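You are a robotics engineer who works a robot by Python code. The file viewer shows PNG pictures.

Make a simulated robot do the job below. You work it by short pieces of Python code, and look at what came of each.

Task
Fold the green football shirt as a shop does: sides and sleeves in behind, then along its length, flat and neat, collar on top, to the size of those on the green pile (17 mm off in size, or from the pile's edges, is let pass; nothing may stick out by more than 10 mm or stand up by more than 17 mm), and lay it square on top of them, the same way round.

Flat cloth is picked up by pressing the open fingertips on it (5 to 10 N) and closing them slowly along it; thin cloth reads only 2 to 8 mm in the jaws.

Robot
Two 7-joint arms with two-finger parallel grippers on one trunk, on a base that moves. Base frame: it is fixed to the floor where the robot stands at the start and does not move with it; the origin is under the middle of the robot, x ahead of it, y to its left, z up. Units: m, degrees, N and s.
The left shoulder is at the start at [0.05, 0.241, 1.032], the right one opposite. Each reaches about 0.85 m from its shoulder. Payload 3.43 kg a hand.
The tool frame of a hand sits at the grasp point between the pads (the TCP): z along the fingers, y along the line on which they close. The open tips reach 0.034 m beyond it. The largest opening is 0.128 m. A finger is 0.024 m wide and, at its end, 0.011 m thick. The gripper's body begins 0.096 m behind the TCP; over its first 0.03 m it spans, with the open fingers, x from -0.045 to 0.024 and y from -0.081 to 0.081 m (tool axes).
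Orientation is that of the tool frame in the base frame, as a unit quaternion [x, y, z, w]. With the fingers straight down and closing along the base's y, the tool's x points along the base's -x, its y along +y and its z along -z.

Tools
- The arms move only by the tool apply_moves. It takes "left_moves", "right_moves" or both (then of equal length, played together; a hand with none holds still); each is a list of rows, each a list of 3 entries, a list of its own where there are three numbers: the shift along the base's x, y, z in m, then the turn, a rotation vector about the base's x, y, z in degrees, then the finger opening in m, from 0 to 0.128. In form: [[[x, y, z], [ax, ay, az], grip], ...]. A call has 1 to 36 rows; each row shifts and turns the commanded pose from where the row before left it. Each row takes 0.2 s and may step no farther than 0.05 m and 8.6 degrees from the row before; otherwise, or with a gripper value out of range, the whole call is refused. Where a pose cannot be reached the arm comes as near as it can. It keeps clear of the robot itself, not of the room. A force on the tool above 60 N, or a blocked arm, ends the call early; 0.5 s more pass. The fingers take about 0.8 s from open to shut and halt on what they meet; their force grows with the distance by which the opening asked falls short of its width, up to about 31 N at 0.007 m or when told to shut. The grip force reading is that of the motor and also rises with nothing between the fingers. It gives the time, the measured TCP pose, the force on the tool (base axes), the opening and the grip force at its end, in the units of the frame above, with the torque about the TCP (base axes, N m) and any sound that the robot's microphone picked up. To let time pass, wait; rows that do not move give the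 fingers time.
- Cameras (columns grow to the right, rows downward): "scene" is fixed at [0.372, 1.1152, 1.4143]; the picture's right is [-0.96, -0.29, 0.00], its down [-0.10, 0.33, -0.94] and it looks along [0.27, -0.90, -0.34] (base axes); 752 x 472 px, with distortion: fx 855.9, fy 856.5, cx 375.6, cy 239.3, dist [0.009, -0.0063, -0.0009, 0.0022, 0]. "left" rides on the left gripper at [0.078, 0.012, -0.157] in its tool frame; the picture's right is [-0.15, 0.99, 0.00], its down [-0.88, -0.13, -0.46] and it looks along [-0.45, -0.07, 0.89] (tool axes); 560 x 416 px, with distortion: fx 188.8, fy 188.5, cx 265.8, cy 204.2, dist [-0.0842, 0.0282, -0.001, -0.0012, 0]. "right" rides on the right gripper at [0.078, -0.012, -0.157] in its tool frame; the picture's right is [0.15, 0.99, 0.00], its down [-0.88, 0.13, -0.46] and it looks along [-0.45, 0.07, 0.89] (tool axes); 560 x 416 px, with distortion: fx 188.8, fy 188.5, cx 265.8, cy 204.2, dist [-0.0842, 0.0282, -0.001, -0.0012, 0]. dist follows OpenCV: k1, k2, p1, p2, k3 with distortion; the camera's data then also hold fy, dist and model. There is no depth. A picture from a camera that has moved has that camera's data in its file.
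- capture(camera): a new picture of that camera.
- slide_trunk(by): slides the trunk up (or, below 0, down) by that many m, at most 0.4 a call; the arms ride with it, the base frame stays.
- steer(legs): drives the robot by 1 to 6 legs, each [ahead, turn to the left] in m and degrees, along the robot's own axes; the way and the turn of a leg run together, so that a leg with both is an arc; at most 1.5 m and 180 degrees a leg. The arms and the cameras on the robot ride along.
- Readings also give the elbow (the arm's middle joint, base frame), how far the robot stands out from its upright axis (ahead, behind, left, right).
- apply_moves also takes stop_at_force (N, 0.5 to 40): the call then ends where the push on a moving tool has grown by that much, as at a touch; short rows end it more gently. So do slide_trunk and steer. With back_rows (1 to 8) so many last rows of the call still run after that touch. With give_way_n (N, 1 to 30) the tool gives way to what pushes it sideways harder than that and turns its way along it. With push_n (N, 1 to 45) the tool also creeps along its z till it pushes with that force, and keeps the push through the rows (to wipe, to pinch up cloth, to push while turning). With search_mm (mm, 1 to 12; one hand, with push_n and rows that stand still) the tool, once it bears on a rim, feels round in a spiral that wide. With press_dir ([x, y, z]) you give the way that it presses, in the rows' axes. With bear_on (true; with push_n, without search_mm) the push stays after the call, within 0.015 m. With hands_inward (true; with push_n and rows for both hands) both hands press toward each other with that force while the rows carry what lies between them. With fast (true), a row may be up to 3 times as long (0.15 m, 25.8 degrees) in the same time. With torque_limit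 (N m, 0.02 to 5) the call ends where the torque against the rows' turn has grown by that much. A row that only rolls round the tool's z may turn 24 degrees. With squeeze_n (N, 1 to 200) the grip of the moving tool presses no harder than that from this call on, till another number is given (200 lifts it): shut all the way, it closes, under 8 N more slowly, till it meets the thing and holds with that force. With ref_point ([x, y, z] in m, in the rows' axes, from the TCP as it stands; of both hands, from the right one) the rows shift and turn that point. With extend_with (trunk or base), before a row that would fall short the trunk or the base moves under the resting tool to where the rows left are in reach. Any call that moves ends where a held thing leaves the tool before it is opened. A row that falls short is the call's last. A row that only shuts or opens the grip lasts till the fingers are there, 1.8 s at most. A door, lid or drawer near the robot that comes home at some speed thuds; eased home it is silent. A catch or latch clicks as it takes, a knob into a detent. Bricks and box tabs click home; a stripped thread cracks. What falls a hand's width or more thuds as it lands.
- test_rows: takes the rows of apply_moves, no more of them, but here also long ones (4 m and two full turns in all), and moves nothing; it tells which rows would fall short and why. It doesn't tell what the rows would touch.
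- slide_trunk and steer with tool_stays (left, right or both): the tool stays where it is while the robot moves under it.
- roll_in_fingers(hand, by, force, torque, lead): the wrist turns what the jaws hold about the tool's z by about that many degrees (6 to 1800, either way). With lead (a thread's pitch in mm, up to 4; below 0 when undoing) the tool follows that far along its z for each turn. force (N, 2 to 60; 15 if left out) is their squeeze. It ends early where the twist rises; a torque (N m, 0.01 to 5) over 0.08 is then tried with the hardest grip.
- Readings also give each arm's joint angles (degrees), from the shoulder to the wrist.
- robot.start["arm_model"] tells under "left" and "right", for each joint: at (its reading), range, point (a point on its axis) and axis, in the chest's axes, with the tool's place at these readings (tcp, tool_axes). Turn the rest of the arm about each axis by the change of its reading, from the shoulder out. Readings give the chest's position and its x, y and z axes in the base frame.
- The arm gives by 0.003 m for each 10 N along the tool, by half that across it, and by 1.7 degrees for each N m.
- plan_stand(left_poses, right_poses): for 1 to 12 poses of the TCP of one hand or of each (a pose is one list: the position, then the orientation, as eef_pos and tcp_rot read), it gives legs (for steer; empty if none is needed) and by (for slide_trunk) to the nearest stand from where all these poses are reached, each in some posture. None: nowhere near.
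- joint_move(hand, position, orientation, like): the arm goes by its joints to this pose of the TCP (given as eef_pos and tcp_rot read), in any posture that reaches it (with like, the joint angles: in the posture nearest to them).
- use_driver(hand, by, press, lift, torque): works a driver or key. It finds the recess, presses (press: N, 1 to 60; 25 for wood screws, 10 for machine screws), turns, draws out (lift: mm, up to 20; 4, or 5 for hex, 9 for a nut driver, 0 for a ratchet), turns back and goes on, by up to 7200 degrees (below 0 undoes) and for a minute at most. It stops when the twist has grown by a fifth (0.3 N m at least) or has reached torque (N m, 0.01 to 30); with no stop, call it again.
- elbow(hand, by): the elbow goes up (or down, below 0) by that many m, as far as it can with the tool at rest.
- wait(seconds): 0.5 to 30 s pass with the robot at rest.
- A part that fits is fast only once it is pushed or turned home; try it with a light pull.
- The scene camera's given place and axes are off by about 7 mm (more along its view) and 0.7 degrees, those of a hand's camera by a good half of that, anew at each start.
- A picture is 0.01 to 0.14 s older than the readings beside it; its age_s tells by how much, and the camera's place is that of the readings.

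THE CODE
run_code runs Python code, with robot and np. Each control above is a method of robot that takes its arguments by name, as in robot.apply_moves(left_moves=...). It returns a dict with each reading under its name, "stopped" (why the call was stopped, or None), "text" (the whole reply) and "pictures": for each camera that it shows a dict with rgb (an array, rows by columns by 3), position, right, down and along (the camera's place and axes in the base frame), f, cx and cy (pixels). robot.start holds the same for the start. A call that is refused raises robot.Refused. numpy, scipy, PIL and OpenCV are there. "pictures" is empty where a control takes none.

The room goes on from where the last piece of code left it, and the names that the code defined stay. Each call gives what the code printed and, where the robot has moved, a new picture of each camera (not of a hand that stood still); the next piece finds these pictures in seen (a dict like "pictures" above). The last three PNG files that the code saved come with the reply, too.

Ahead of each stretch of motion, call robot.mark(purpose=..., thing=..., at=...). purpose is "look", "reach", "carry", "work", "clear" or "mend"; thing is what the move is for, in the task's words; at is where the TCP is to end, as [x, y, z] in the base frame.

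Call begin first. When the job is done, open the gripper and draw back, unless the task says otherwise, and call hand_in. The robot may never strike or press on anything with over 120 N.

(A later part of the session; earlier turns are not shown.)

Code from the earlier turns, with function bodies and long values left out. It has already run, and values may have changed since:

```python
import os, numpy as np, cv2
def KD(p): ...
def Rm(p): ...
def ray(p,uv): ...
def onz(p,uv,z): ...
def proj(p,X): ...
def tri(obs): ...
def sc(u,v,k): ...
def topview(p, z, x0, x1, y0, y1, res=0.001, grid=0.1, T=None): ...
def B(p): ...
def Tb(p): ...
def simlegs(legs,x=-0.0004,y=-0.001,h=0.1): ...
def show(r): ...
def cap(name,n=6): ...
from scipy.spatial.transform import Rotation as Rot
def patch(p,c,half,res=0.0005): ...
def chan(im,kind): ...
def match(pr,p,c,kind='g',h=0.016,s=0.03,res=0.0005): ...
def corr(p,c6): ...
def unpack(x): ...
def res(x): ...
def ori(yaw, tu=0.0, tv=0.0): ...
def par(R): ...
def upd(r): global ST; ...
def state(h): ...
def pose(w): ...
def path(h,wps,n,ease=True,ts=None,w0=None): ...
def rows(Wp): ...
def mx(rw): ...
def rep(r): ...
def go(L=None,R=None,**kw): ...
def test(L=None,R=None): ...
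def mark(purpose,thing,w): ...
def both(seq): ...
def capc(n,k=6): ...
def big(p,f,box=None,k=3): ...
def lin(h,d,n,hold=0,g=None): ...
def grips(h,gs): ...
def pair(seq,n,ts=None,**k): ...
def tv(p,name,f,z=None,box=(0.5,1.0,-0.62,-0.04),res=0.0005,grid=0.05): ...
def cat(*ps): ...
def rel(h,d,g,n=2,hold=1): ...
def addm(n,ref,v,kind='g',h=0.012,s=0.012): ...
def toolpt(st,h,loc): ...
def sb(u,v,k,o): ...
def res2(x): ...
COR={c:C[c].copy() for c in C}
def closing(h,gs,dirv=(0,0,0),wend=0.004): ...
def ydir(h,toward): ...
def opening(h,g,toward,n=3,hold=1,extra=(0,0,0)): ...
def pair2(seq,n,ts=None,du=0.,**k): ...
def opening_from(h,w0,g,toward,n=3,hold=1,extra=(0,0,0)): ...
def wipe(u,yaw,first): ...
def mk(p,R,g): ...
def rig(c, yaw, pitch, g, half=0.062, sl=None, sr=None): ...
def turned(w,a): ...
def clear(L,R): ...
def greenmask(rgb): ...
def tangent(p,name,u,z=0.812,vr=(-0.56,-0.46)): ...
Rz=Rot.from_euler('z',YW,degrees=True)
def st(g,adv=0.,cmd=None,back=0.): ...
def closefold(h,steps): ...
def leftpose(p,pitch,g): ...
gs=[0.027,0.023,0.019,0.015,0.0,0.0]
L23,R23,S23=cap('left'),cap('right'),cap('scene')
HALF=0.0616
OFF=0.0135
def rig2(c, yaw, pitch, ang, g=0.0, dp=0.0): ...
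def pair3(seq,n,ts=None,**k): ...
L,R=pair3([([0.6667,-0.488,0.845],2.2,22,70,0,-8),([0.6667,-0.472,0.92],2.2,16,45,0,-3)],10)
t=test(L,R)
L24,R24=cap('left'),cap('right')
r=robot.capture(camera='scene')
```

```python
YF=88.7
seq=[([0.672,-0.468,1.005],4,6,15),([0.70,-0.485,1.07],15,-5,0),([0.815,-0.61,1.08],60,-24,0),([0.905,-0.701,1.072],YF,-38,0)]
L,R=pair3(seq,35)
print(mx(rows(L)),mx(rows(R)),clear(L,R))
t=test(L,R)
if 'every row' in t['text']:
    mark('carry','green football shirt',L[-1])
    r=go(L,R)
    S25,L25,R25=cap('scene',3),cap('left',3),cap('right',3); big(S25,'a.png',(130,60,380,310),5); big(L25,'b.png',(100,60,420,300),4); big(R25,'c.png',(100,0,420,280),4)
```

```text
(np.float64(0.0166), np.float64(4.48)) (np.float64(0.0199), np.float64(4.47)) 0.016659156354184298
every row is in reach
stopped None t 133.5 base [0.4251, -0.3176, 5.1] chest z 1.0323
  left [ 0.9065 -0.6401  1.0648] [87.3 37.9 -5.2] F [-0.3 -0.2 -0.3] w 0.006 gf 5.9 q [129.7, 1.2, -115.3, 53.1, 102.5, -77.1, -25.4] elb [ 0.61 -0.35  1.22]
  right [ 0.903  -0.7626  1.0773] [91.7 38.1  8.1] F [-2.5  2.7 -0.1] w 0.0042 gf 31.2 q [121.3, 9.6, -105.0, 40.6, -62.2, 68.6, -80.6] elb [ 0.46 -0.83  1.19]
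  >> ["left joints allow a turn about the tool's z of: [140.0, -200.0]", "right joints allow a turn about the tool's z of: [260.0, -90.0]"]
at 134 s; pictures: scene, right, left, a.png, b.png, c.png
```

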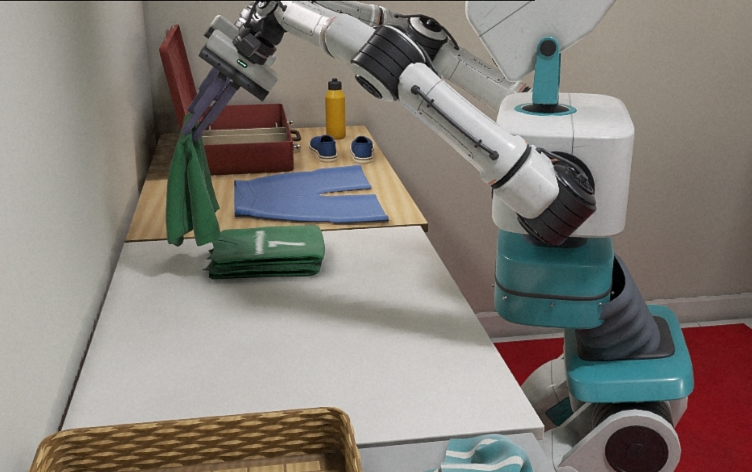

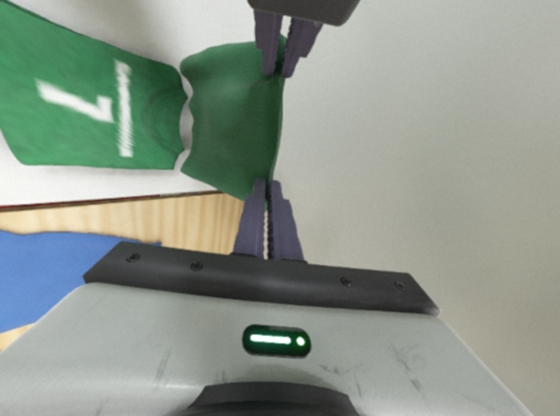

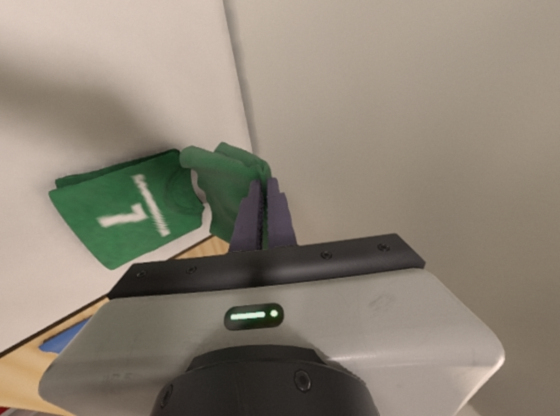

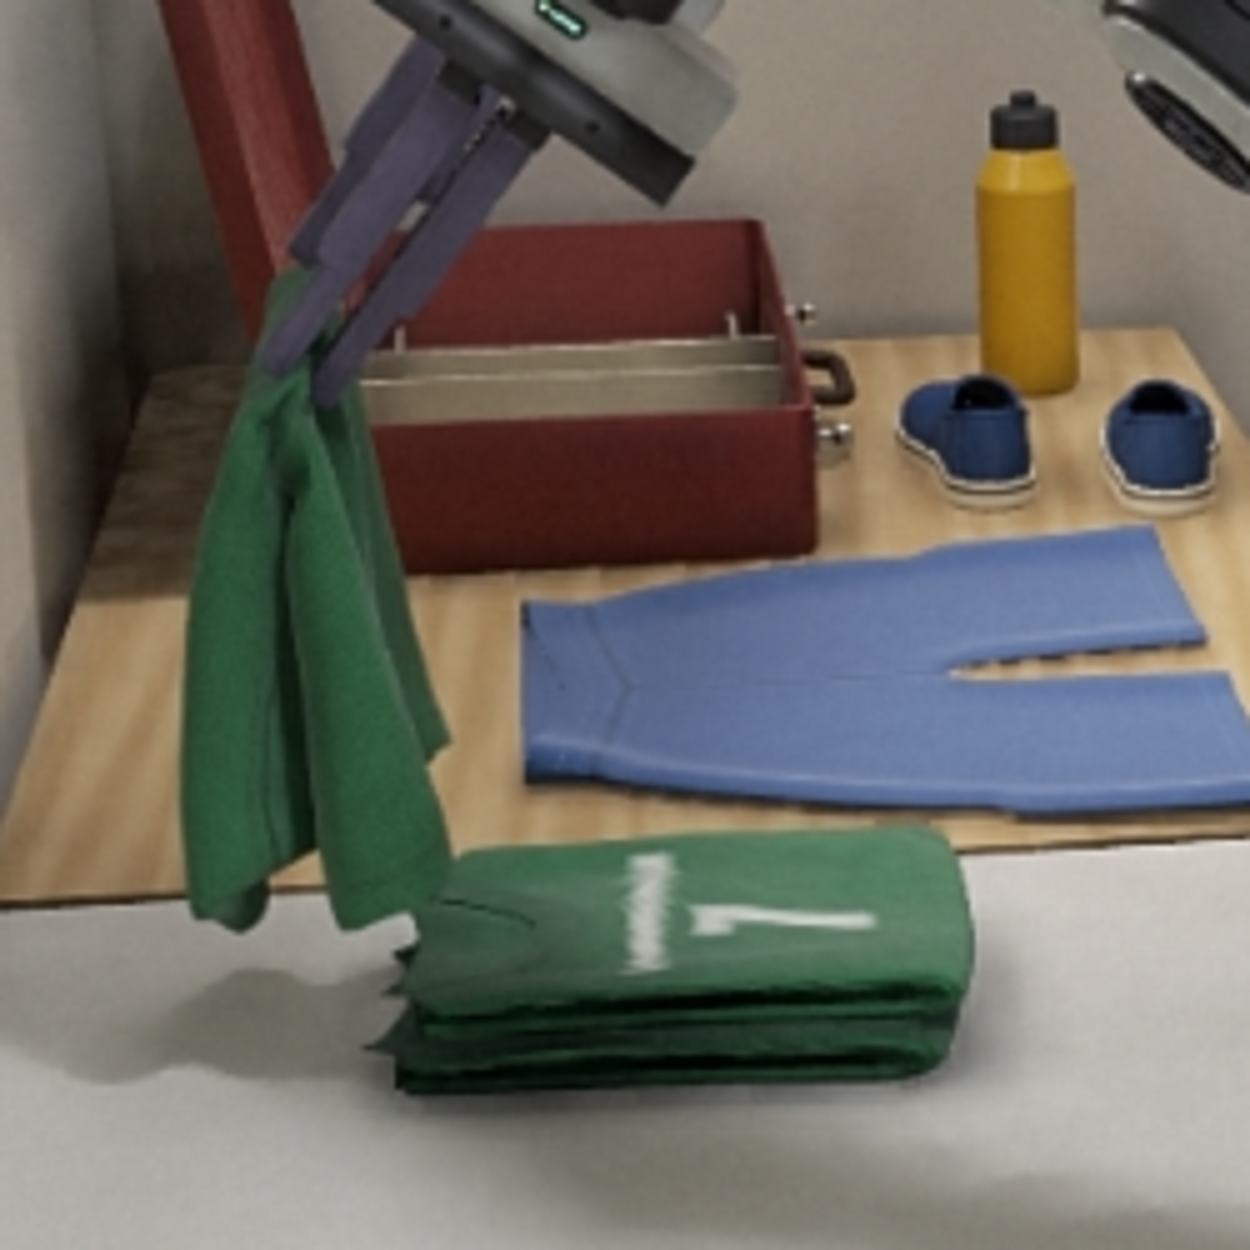

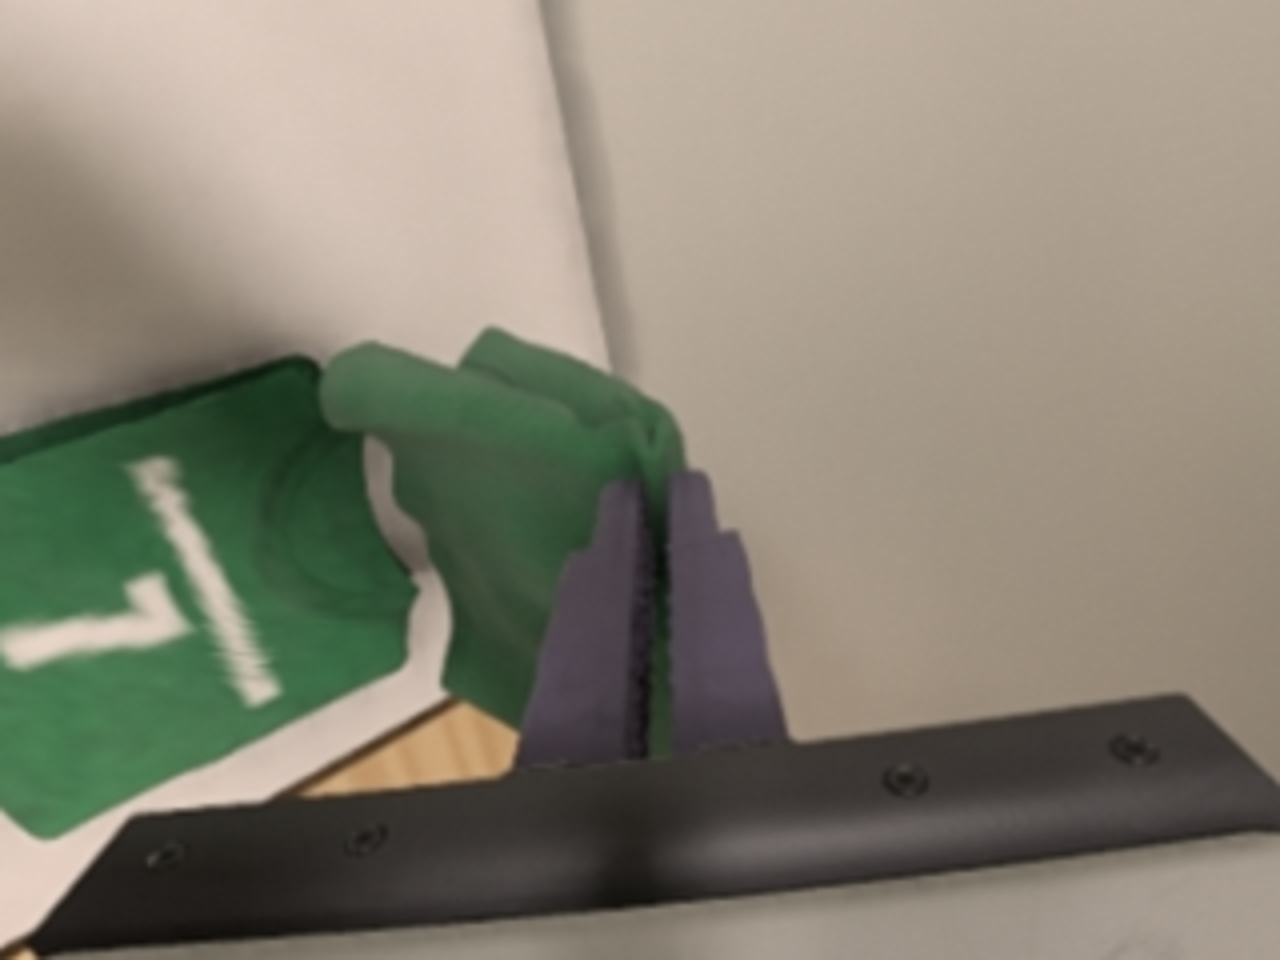

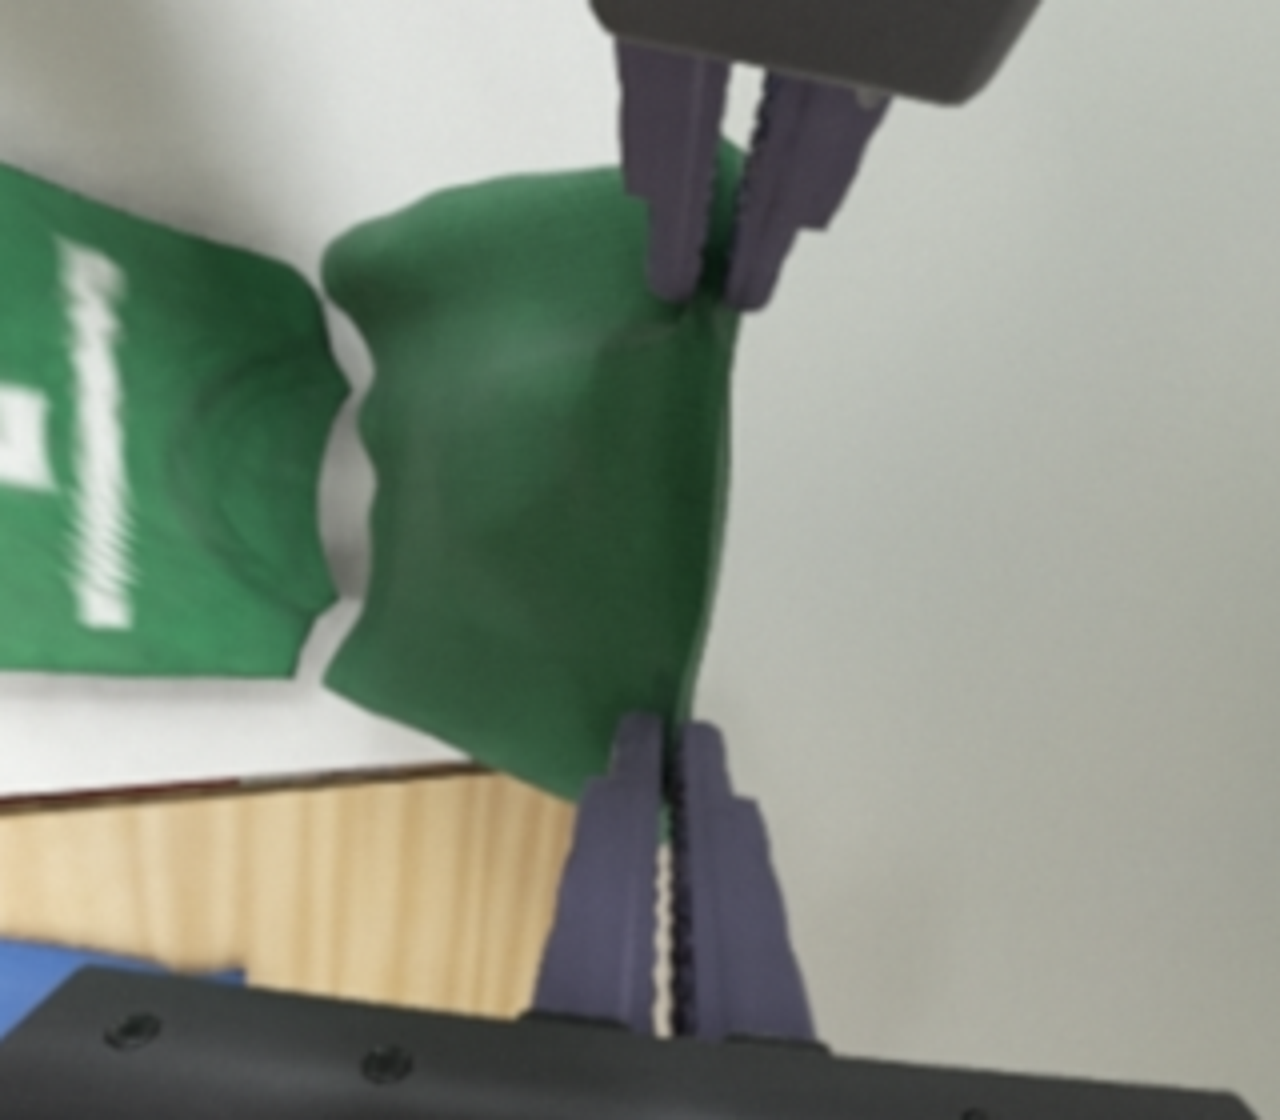

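```python
S26=cap('scene',4); L26=cap('left',4); R26=cap('right',4)
from PIL import Image
big(S26,'s.png',(250,100,650,400),3)
big(L26,'l.png',(0,0,560,416),2)
big(R26,'r.png',(0,0,560,416),2)
print(state('left'),state('right'))
```

```text
[ 0.9065 -0.6401  1.0648 87.3199 37.8552 -5.1765  0.    ] [ 0.903  -0.7626  1.0773 91.6681 38.1304  8.0525  0.    ]
at 134 s; pictures: s.png, l.png, r.png
```

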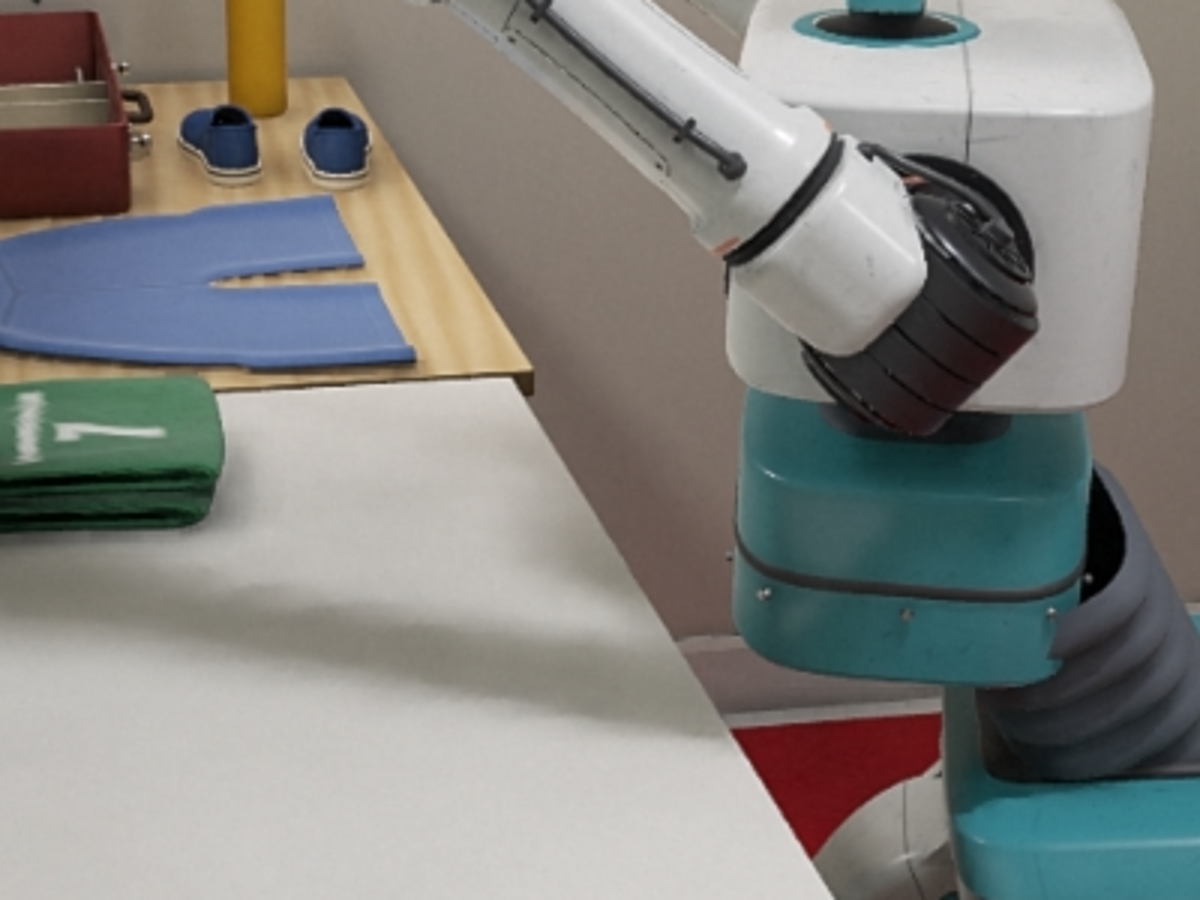

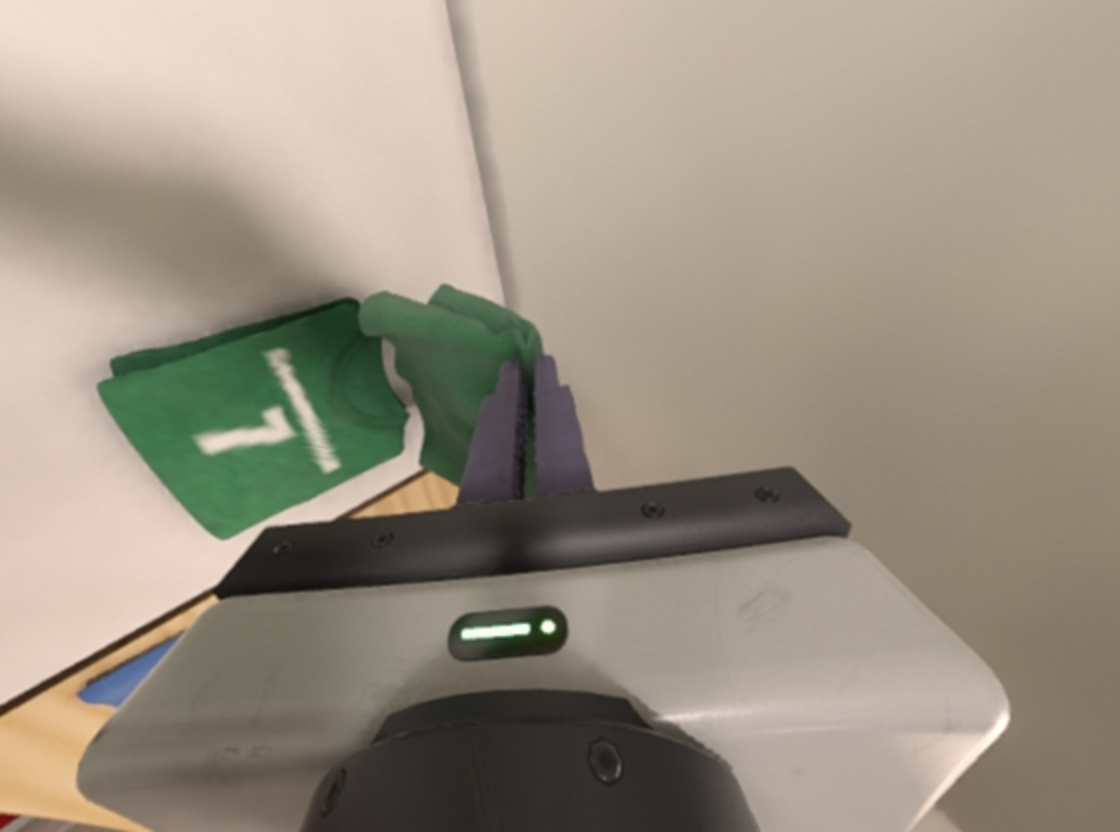

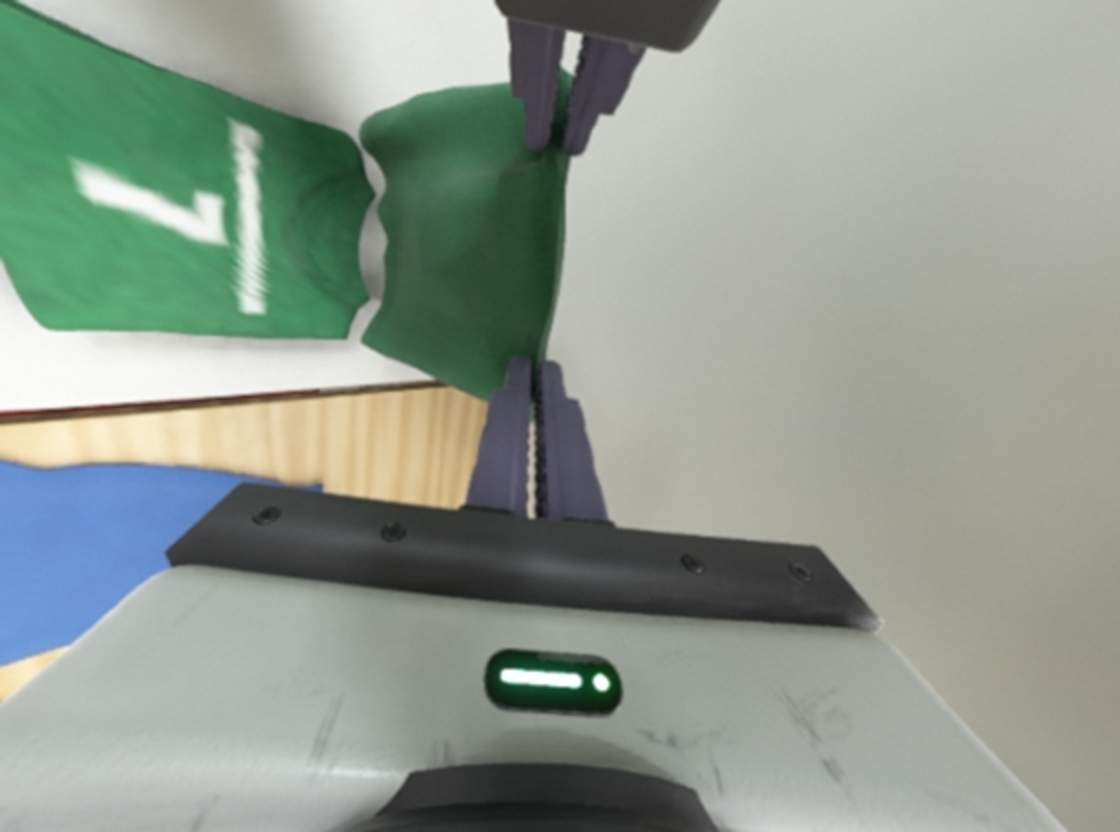

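```python
big(S26,'s.png',(120,70,360,300),4)
big(S26,'s2.png',(0,0,752,472),2)
big(L26,'l.png',(130,110,330,260),6)
print(COR)
```

```text
{'left': array([-0.0001, -0.0008, -0.0062,  0.0043, -0.0032,  0.0011]), 'right': array([ 0.0021, -0.0015,  0.002 ,  0.0039,  0.0095,  0.0029]), 'scene': array([-0.0047, -0.0003,  0.0088,  0.0063, -0.0079, -0.0066])}
at 134 s; pictures: s.png, s2.png, l.png
```

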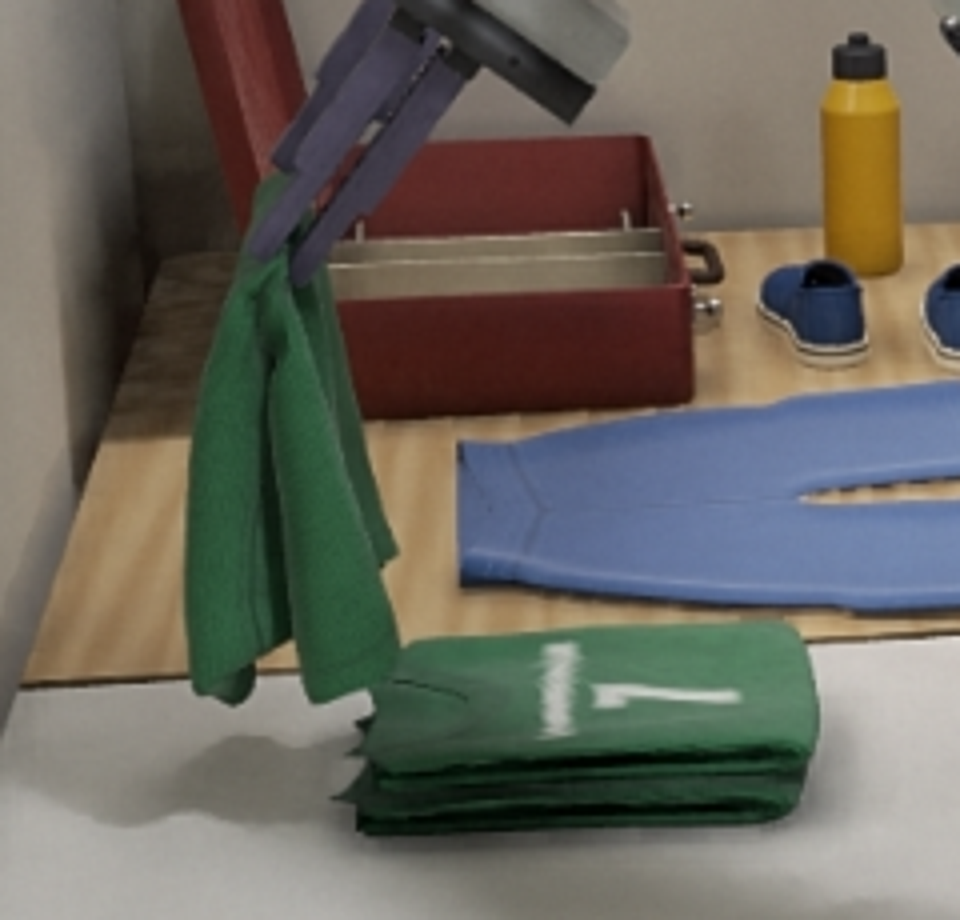

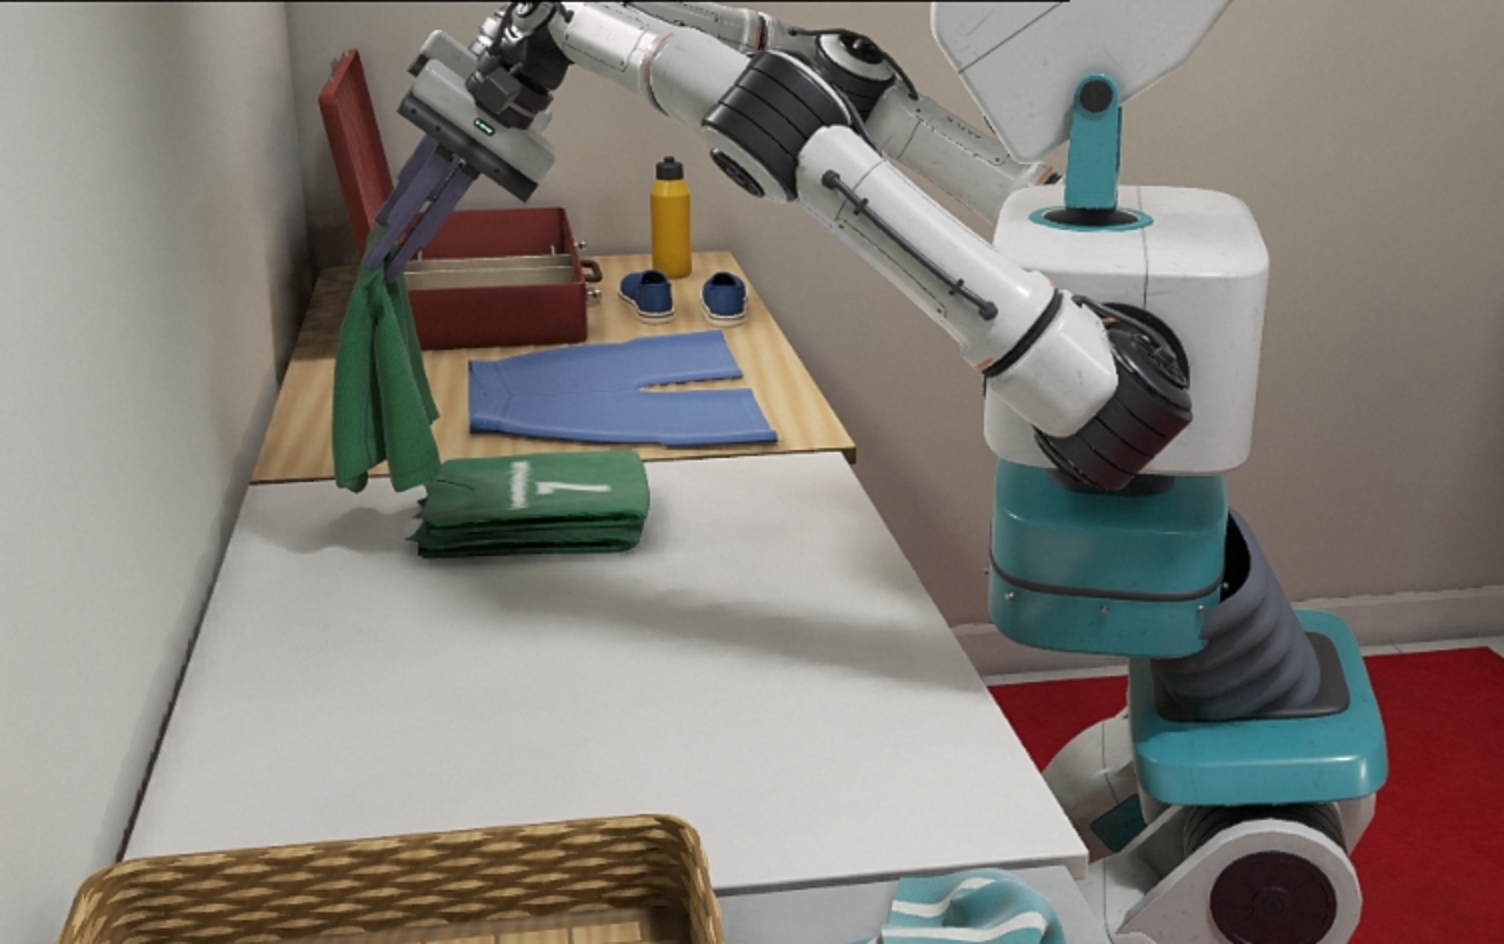

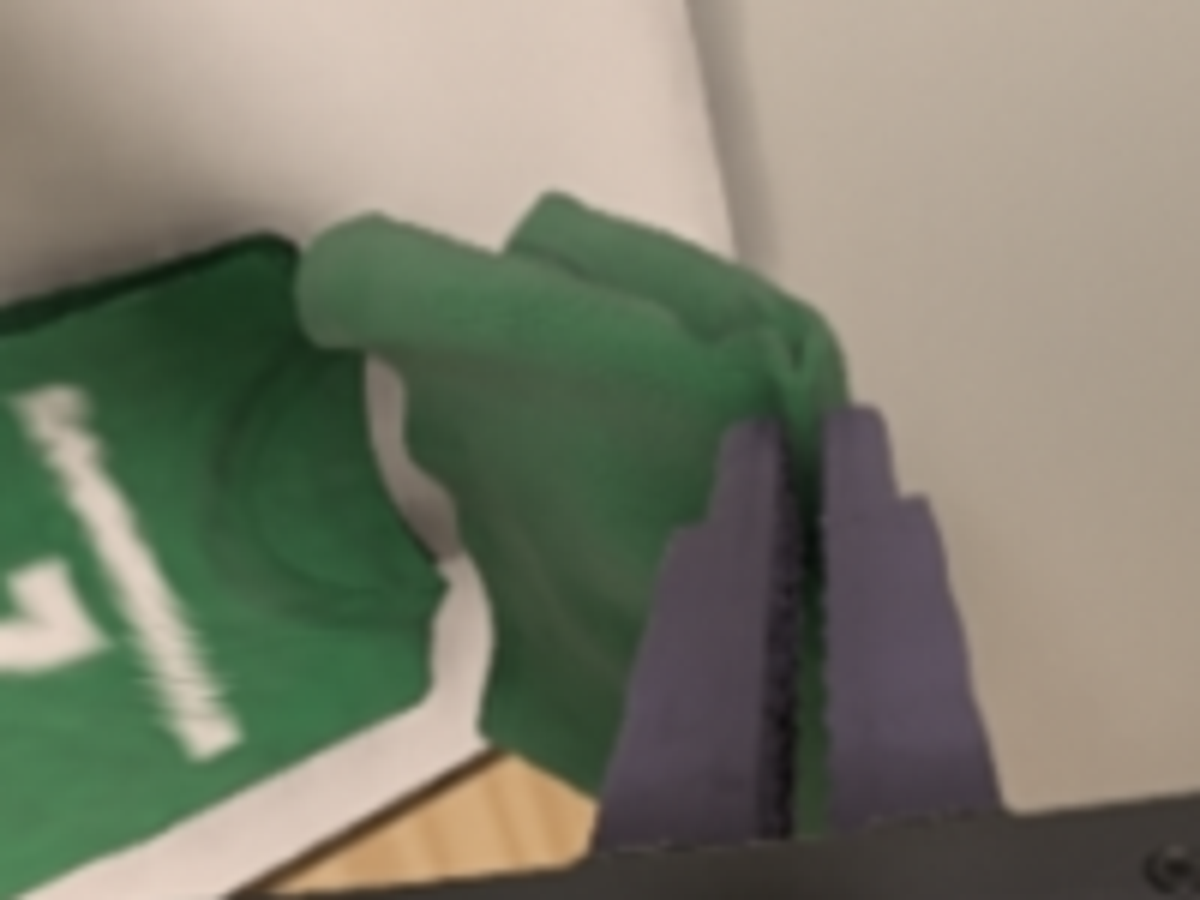

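```python
Sc,Lc,Rc=corr(S26,COR['scene']),corr(L26,COR['left']),corr(R26,COR['right'])
def s_(x,y): return np.array([120+x/4-.375,70+y/4-.375])
def l_(x,y): return np.array([130+x/6-.417,110+y/6-.417])
def r_(x,y): return np.array([x/2-.25,y/2-.25])
for nm,obs in [('hem R',[(Sc,s_(397,553)),(Lc,l_(485,737)),(Rc,r_(363,343))]),('hem L outer',[(Sc,s_(312,702)),(Lc,l_(372,215))]),('hem L near',[(Sc,s_(398,672)),(Lc,l_(300,300)),(Rc,r_(360,135))]),('collar L',[(Sc,s_(195,692)),(Lc,l_(553,193))]),('collar L2',[(Sc,s_(240,702)),(Lc,l_(505,250))])]:
    X,e=tri(obs); print(nm,np.round(Tb(X),4),e)
big(R26,'r.png',(150,20,310,220),6)
```

```text
hem R [ 0.8687 -0.7854  0.8808] [array([-0.2, -0.3]), array([-0.3, -0.5]), array([-0.2,  0.5])]
hem L outer [ 0.9015 -0.6084  0.8699] [array([1.6, 0.4]), array([ 1.6, -0.4])]
hem L near [ 0.8676 -0.6223  0.8779] [array([-0.7, -0.2]), array([-0.4, -0.1]), array([-0.4,  0.1])]
collar L [ 0.955  -0.6178  0.8751] [array([0.2, 0.1]), array([ 0.2, -0. ])]
collar L2 [ 0.9376 -0.6325  0.8639] [array([-0.1, -0. ]), array([-0.1,  0. ])]
at 134 s; pictures: r.png
```

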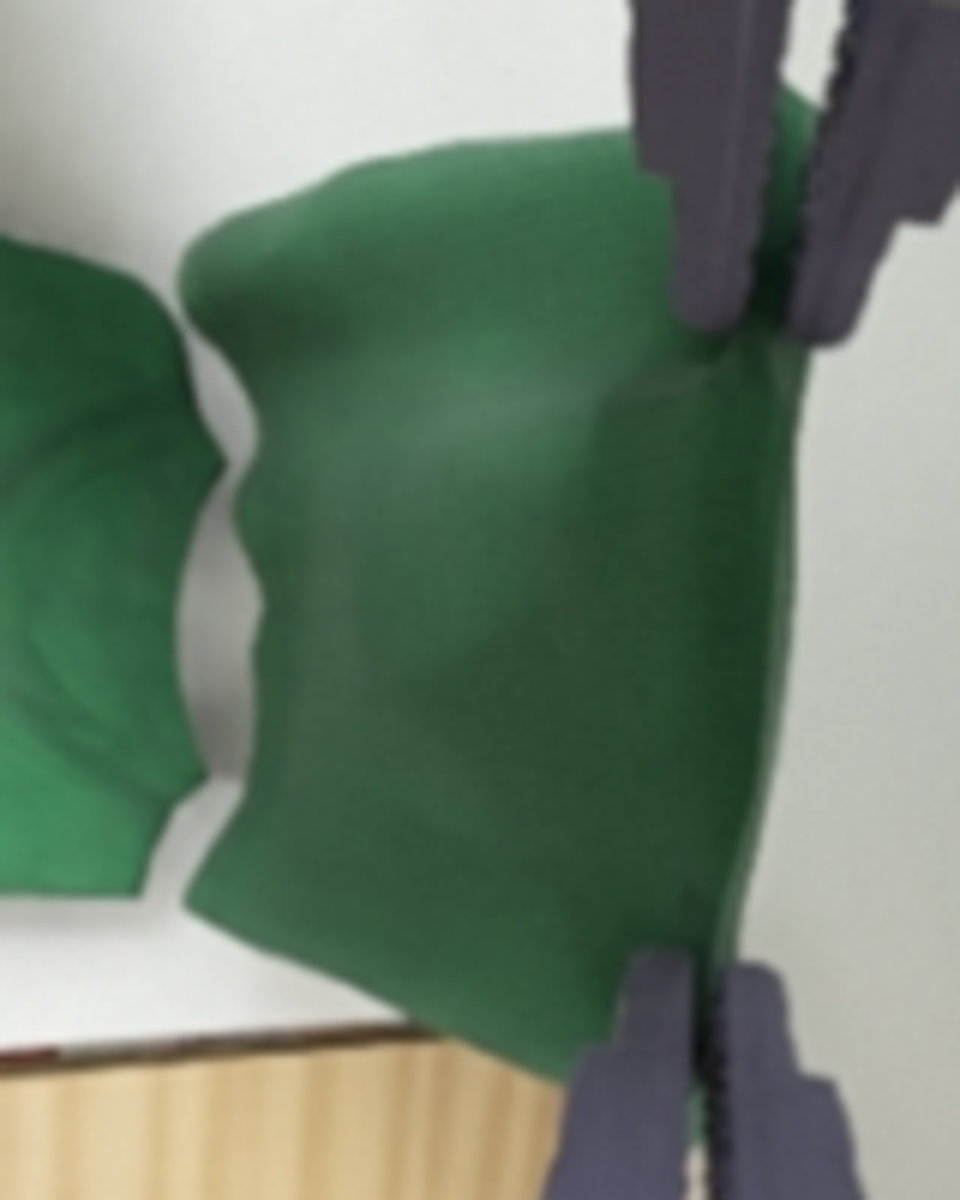

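```python
def arc(pe,r0=0.188,r1=0.192,c0=(0.882,0.838)):
    seq=[([0.927,-0.701,1.048],YF,-38,0),([0.922,-0.701,1.020],YF,-38,-3)]
    for a in (10,25,40,55,70,82):
        r=r0+(r1-r0)*a/82-0.006*np.sin(np.radians(a)*2)
        u=c0[0]-r*np.sin(np.radians(a)); z=c0[1]+r*np.cos(np.radians(a))
        seq.append(([u,-0.6975-(u-0.69)*0.0222,z],YF,-38+(pe+38)*min(1,a/70),-a))
    return seq
for pe in (-45,-52,-60):
    seq=arc(pe); L,R=pair3(seq,26)
    t=test(L,R); print(pe,mx(rows(L)),mx(rows(R)),round(clear(L,R),3),t['text'][:700]); print()
print([np.round(s[0],3) for s in seq])
```

```text
every row is in reach
-45 (np.float64(0.019), np.float64(0.61)) (np.float64(0.0194), np.float64(0.61)) 0.018 every row is in reach

every row is in reach
-52 (np.float64(0.0191), np.float64(1.21)) (np.float64(0.0195), np.float64(1.21)) 0.018 every row is in reach

every row is in reach
-60 (np.float64(0.0193), np.float64(1.9)) (np.float64(0.0196), np.float64(1.9)) 0.018 every row is in reach

[array([ 0.927, -0.701,  1.048]), array([ 0.922, -0.701,  1.02 ]), array([ 0.85 , -0.701,  1.022]), array([ 0.804, -0.7  ,  1.005]), array([ 0.764, -0.699,  0.979]), array([ 0.73 , -0.698,  0.944]), array([ 0.706, -0.698,  0.902]), array([ 0.694, -0.698,  0.864])]
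at 134 s; pictures: scene
```

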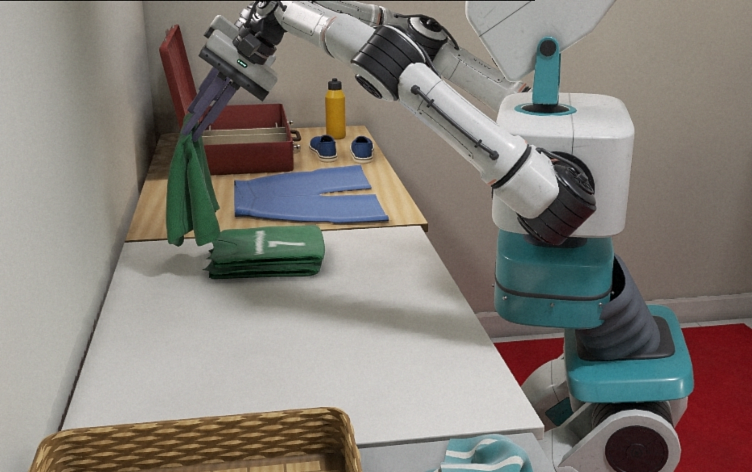

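```python
seq=[([0.926,-0.7015,1.046],YF,-38,0),([0.922,-0.7015,1.014],YF,-38,-2),([0.895,-0.7015,1.007],YF,-39,-6),([0.86,-0.701,1.004],YF,-41,-13),([0.825,-0.7005,0.992],YF,-44,-25)]
L,R=pair3(seq,14)
t=test(L,R); print(mx(rows(L)),mx(rows(R)),round(clear(L,R),3))
if 'every row' in t['text']:
    mark('carry','green football shirt',R[-1])
    r=go(L,R)
    S27=cap('scene',4); L27=cap('left',4); R27=cap('right',4)
    big(S27,'s.png',(120,70,360,300),4)
    big(L27,'l.png',(60,60,360,300),4)
    big(R27,'r.png',(60,0,360,260),4)
```

```text
every row is in reach
(np.float64(0.0167), np.float64(1.11)) (np.float64(0.0168), np.float64(1.11)) 0.018
stopped None t 137.4 base [0.4252, -0.3176, 5.1] chest z 1.0322
  left [ 0.8289 -0.6385  0.9858] [86.9 43.6 -5.4] F [-0.9  1.  -0.6] w 0.006 gf 5.3 q [136.3, 4.8, -120.8, 88.3, 93.2, -68.4, 5.3] elb [ 0.59 -0.33  1.25]
  right [ 0.821  -0.7623  0.9986] [91.7 43.4  7.7] F [-0.8  1.9  1.1] w 0.0042 gf 30.9 q [130.1, 32.2, -117.7, 90.9, -75.9, 45.7, -54.0] elb [ 0.37 -0.93  1.2 ]
  >> ["left joints allow a turn about the tool's z of: [170.0, -170.0]", "right joints allow a turn about the tool's z of: [240.0, -120.0]"]
at 138 s; pictures: scene, right, left, s.png, l.png, r.png
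```

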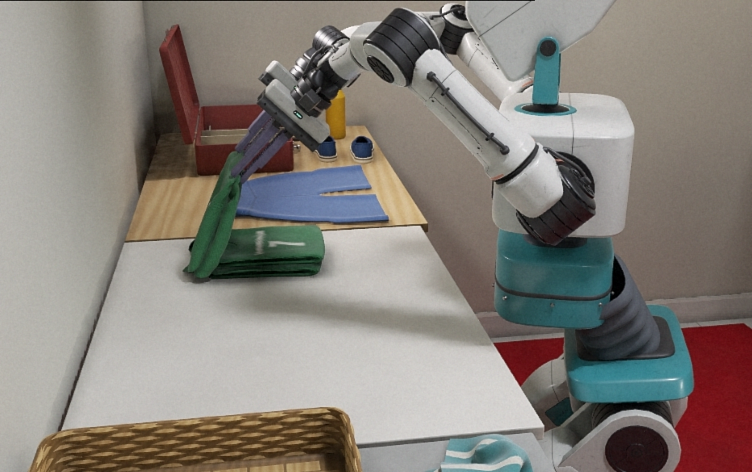

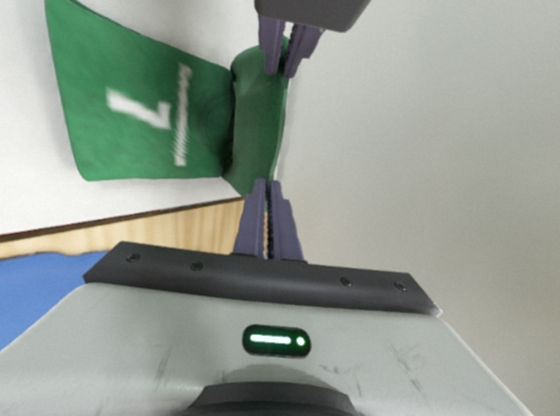

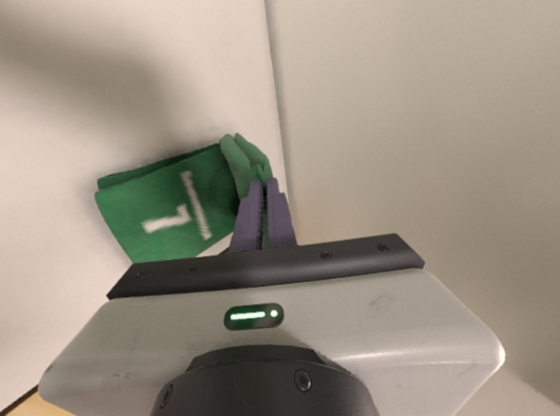

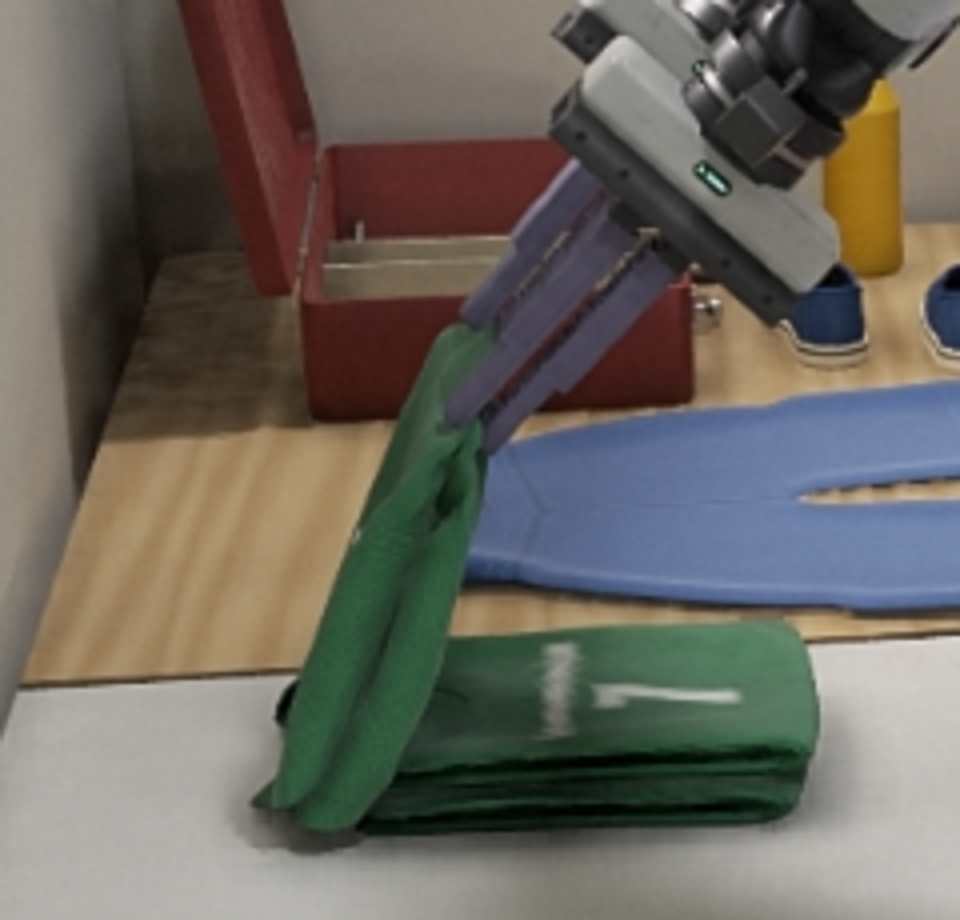

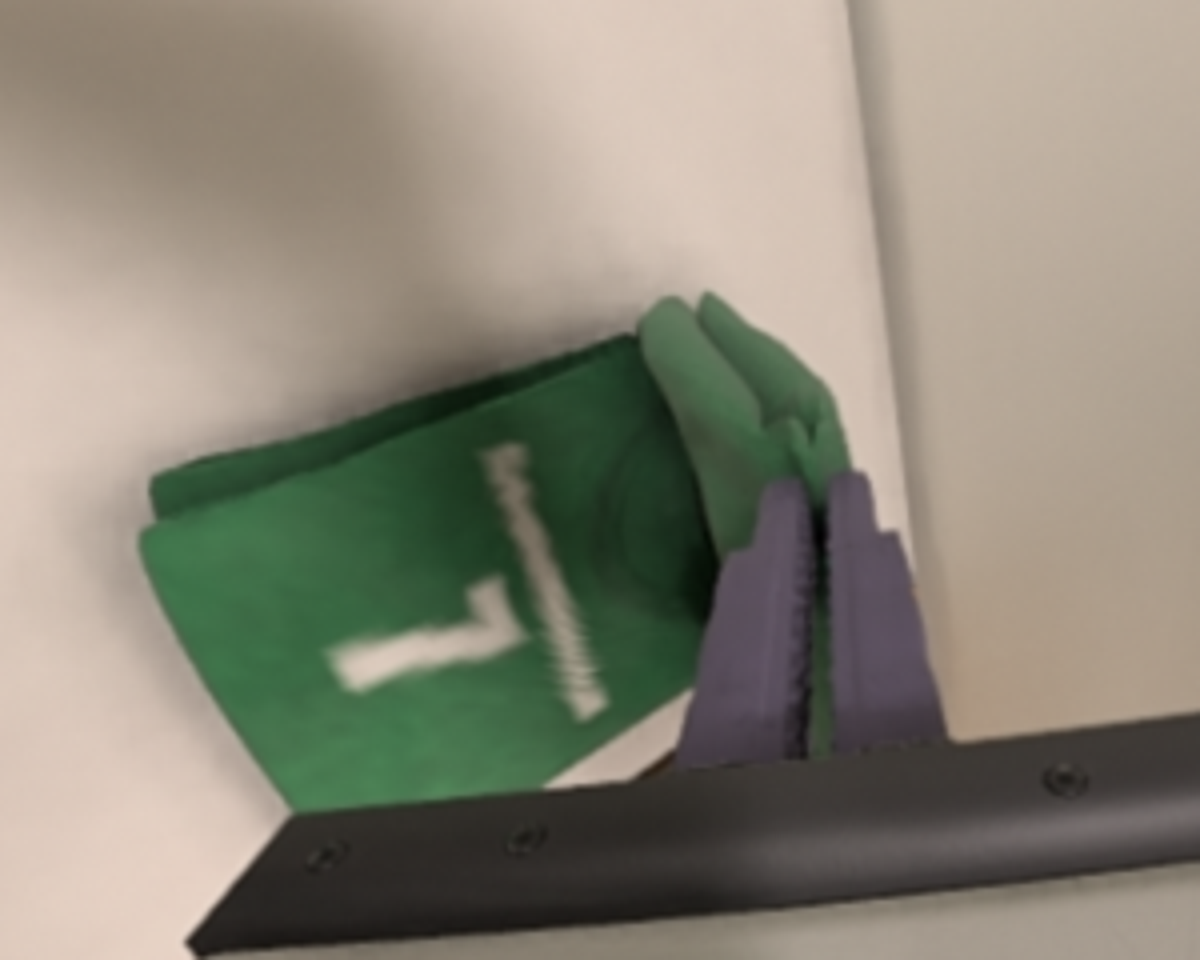

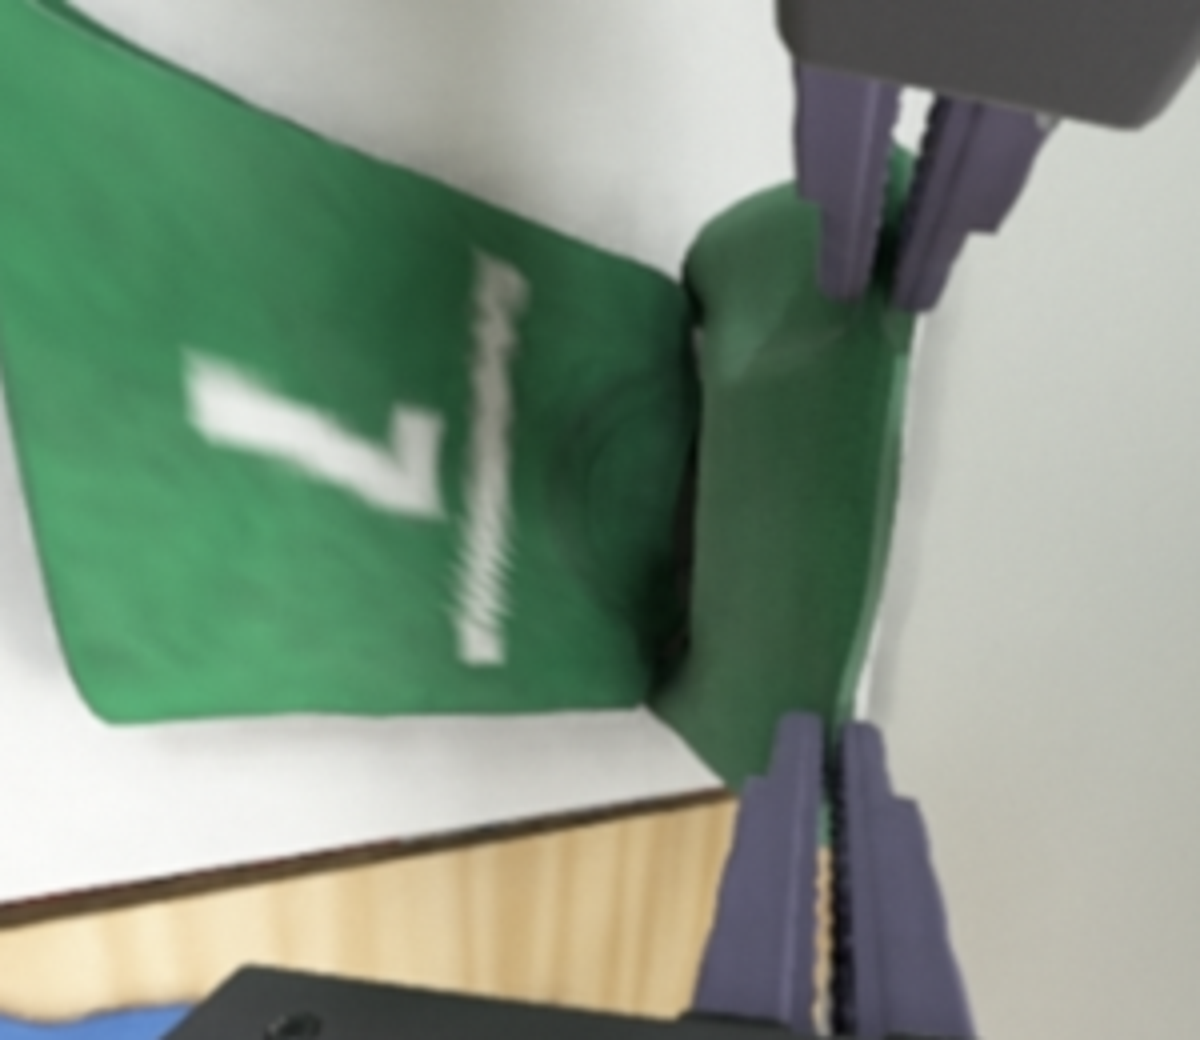

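```python
Sc,Lc,Rc=corr(S27,COR['scene']),corr(L27,COR['left']),corr(R27,COR['right'])
def l4(x,y): return np.array([60+x/4-.375,60+y/4-.375])
def r4(x,y): return np.array([60+x/4-.375,y/4-.375])
for nm,obs in [('hem L',[(Sc,s_(325,828)),(Lc,l4(668,297))]),('collar L',[(Sc,s_(280,805)),(Lc,l4(708,293))]),('pile nearL',[(Sc,s_(808,748)),(Lc,l4(141,535))])]:
    X,e=tri(obs); print(nm,np.round(Tb(X),4),e)
print('hem R',Tb(onz(Rc,r4(645,706),0.833)[0]),'pile near R',Tb(onz(Rc,r4(105,720),0.833)[0]), 'pile far L', Tb(onz(Lc,l4(635,335),0.83)[0]))
print({k:v for k,v in r.items() if 'grip' in k})
```

```text
hem L [ 0.9036 -0.6035  0.8127] [array([-0.5, -0.3]), array([-0.5,  0. ])]
collar L [ 0.9212 -0.6061  0.823 ] [array([0.4, 0.2]), array([ 0.4, -0. ])]
pile nearL [ 0.684  -0.6135  0.8322] [array([ 0., -0.]), array([ 0.1, -0. ])]
hem R [ 0.8685 -0.7899  0.833 ] pile near R [ 0.6763 -0.7812  0.833 ] pile far L [ 0.873 -0.611  0.83 ]
{'left_gripper_width': 0.006, 'right_gripper_width': 0.0042}
at 138 s; pictures: none, as the robot has not moved
```

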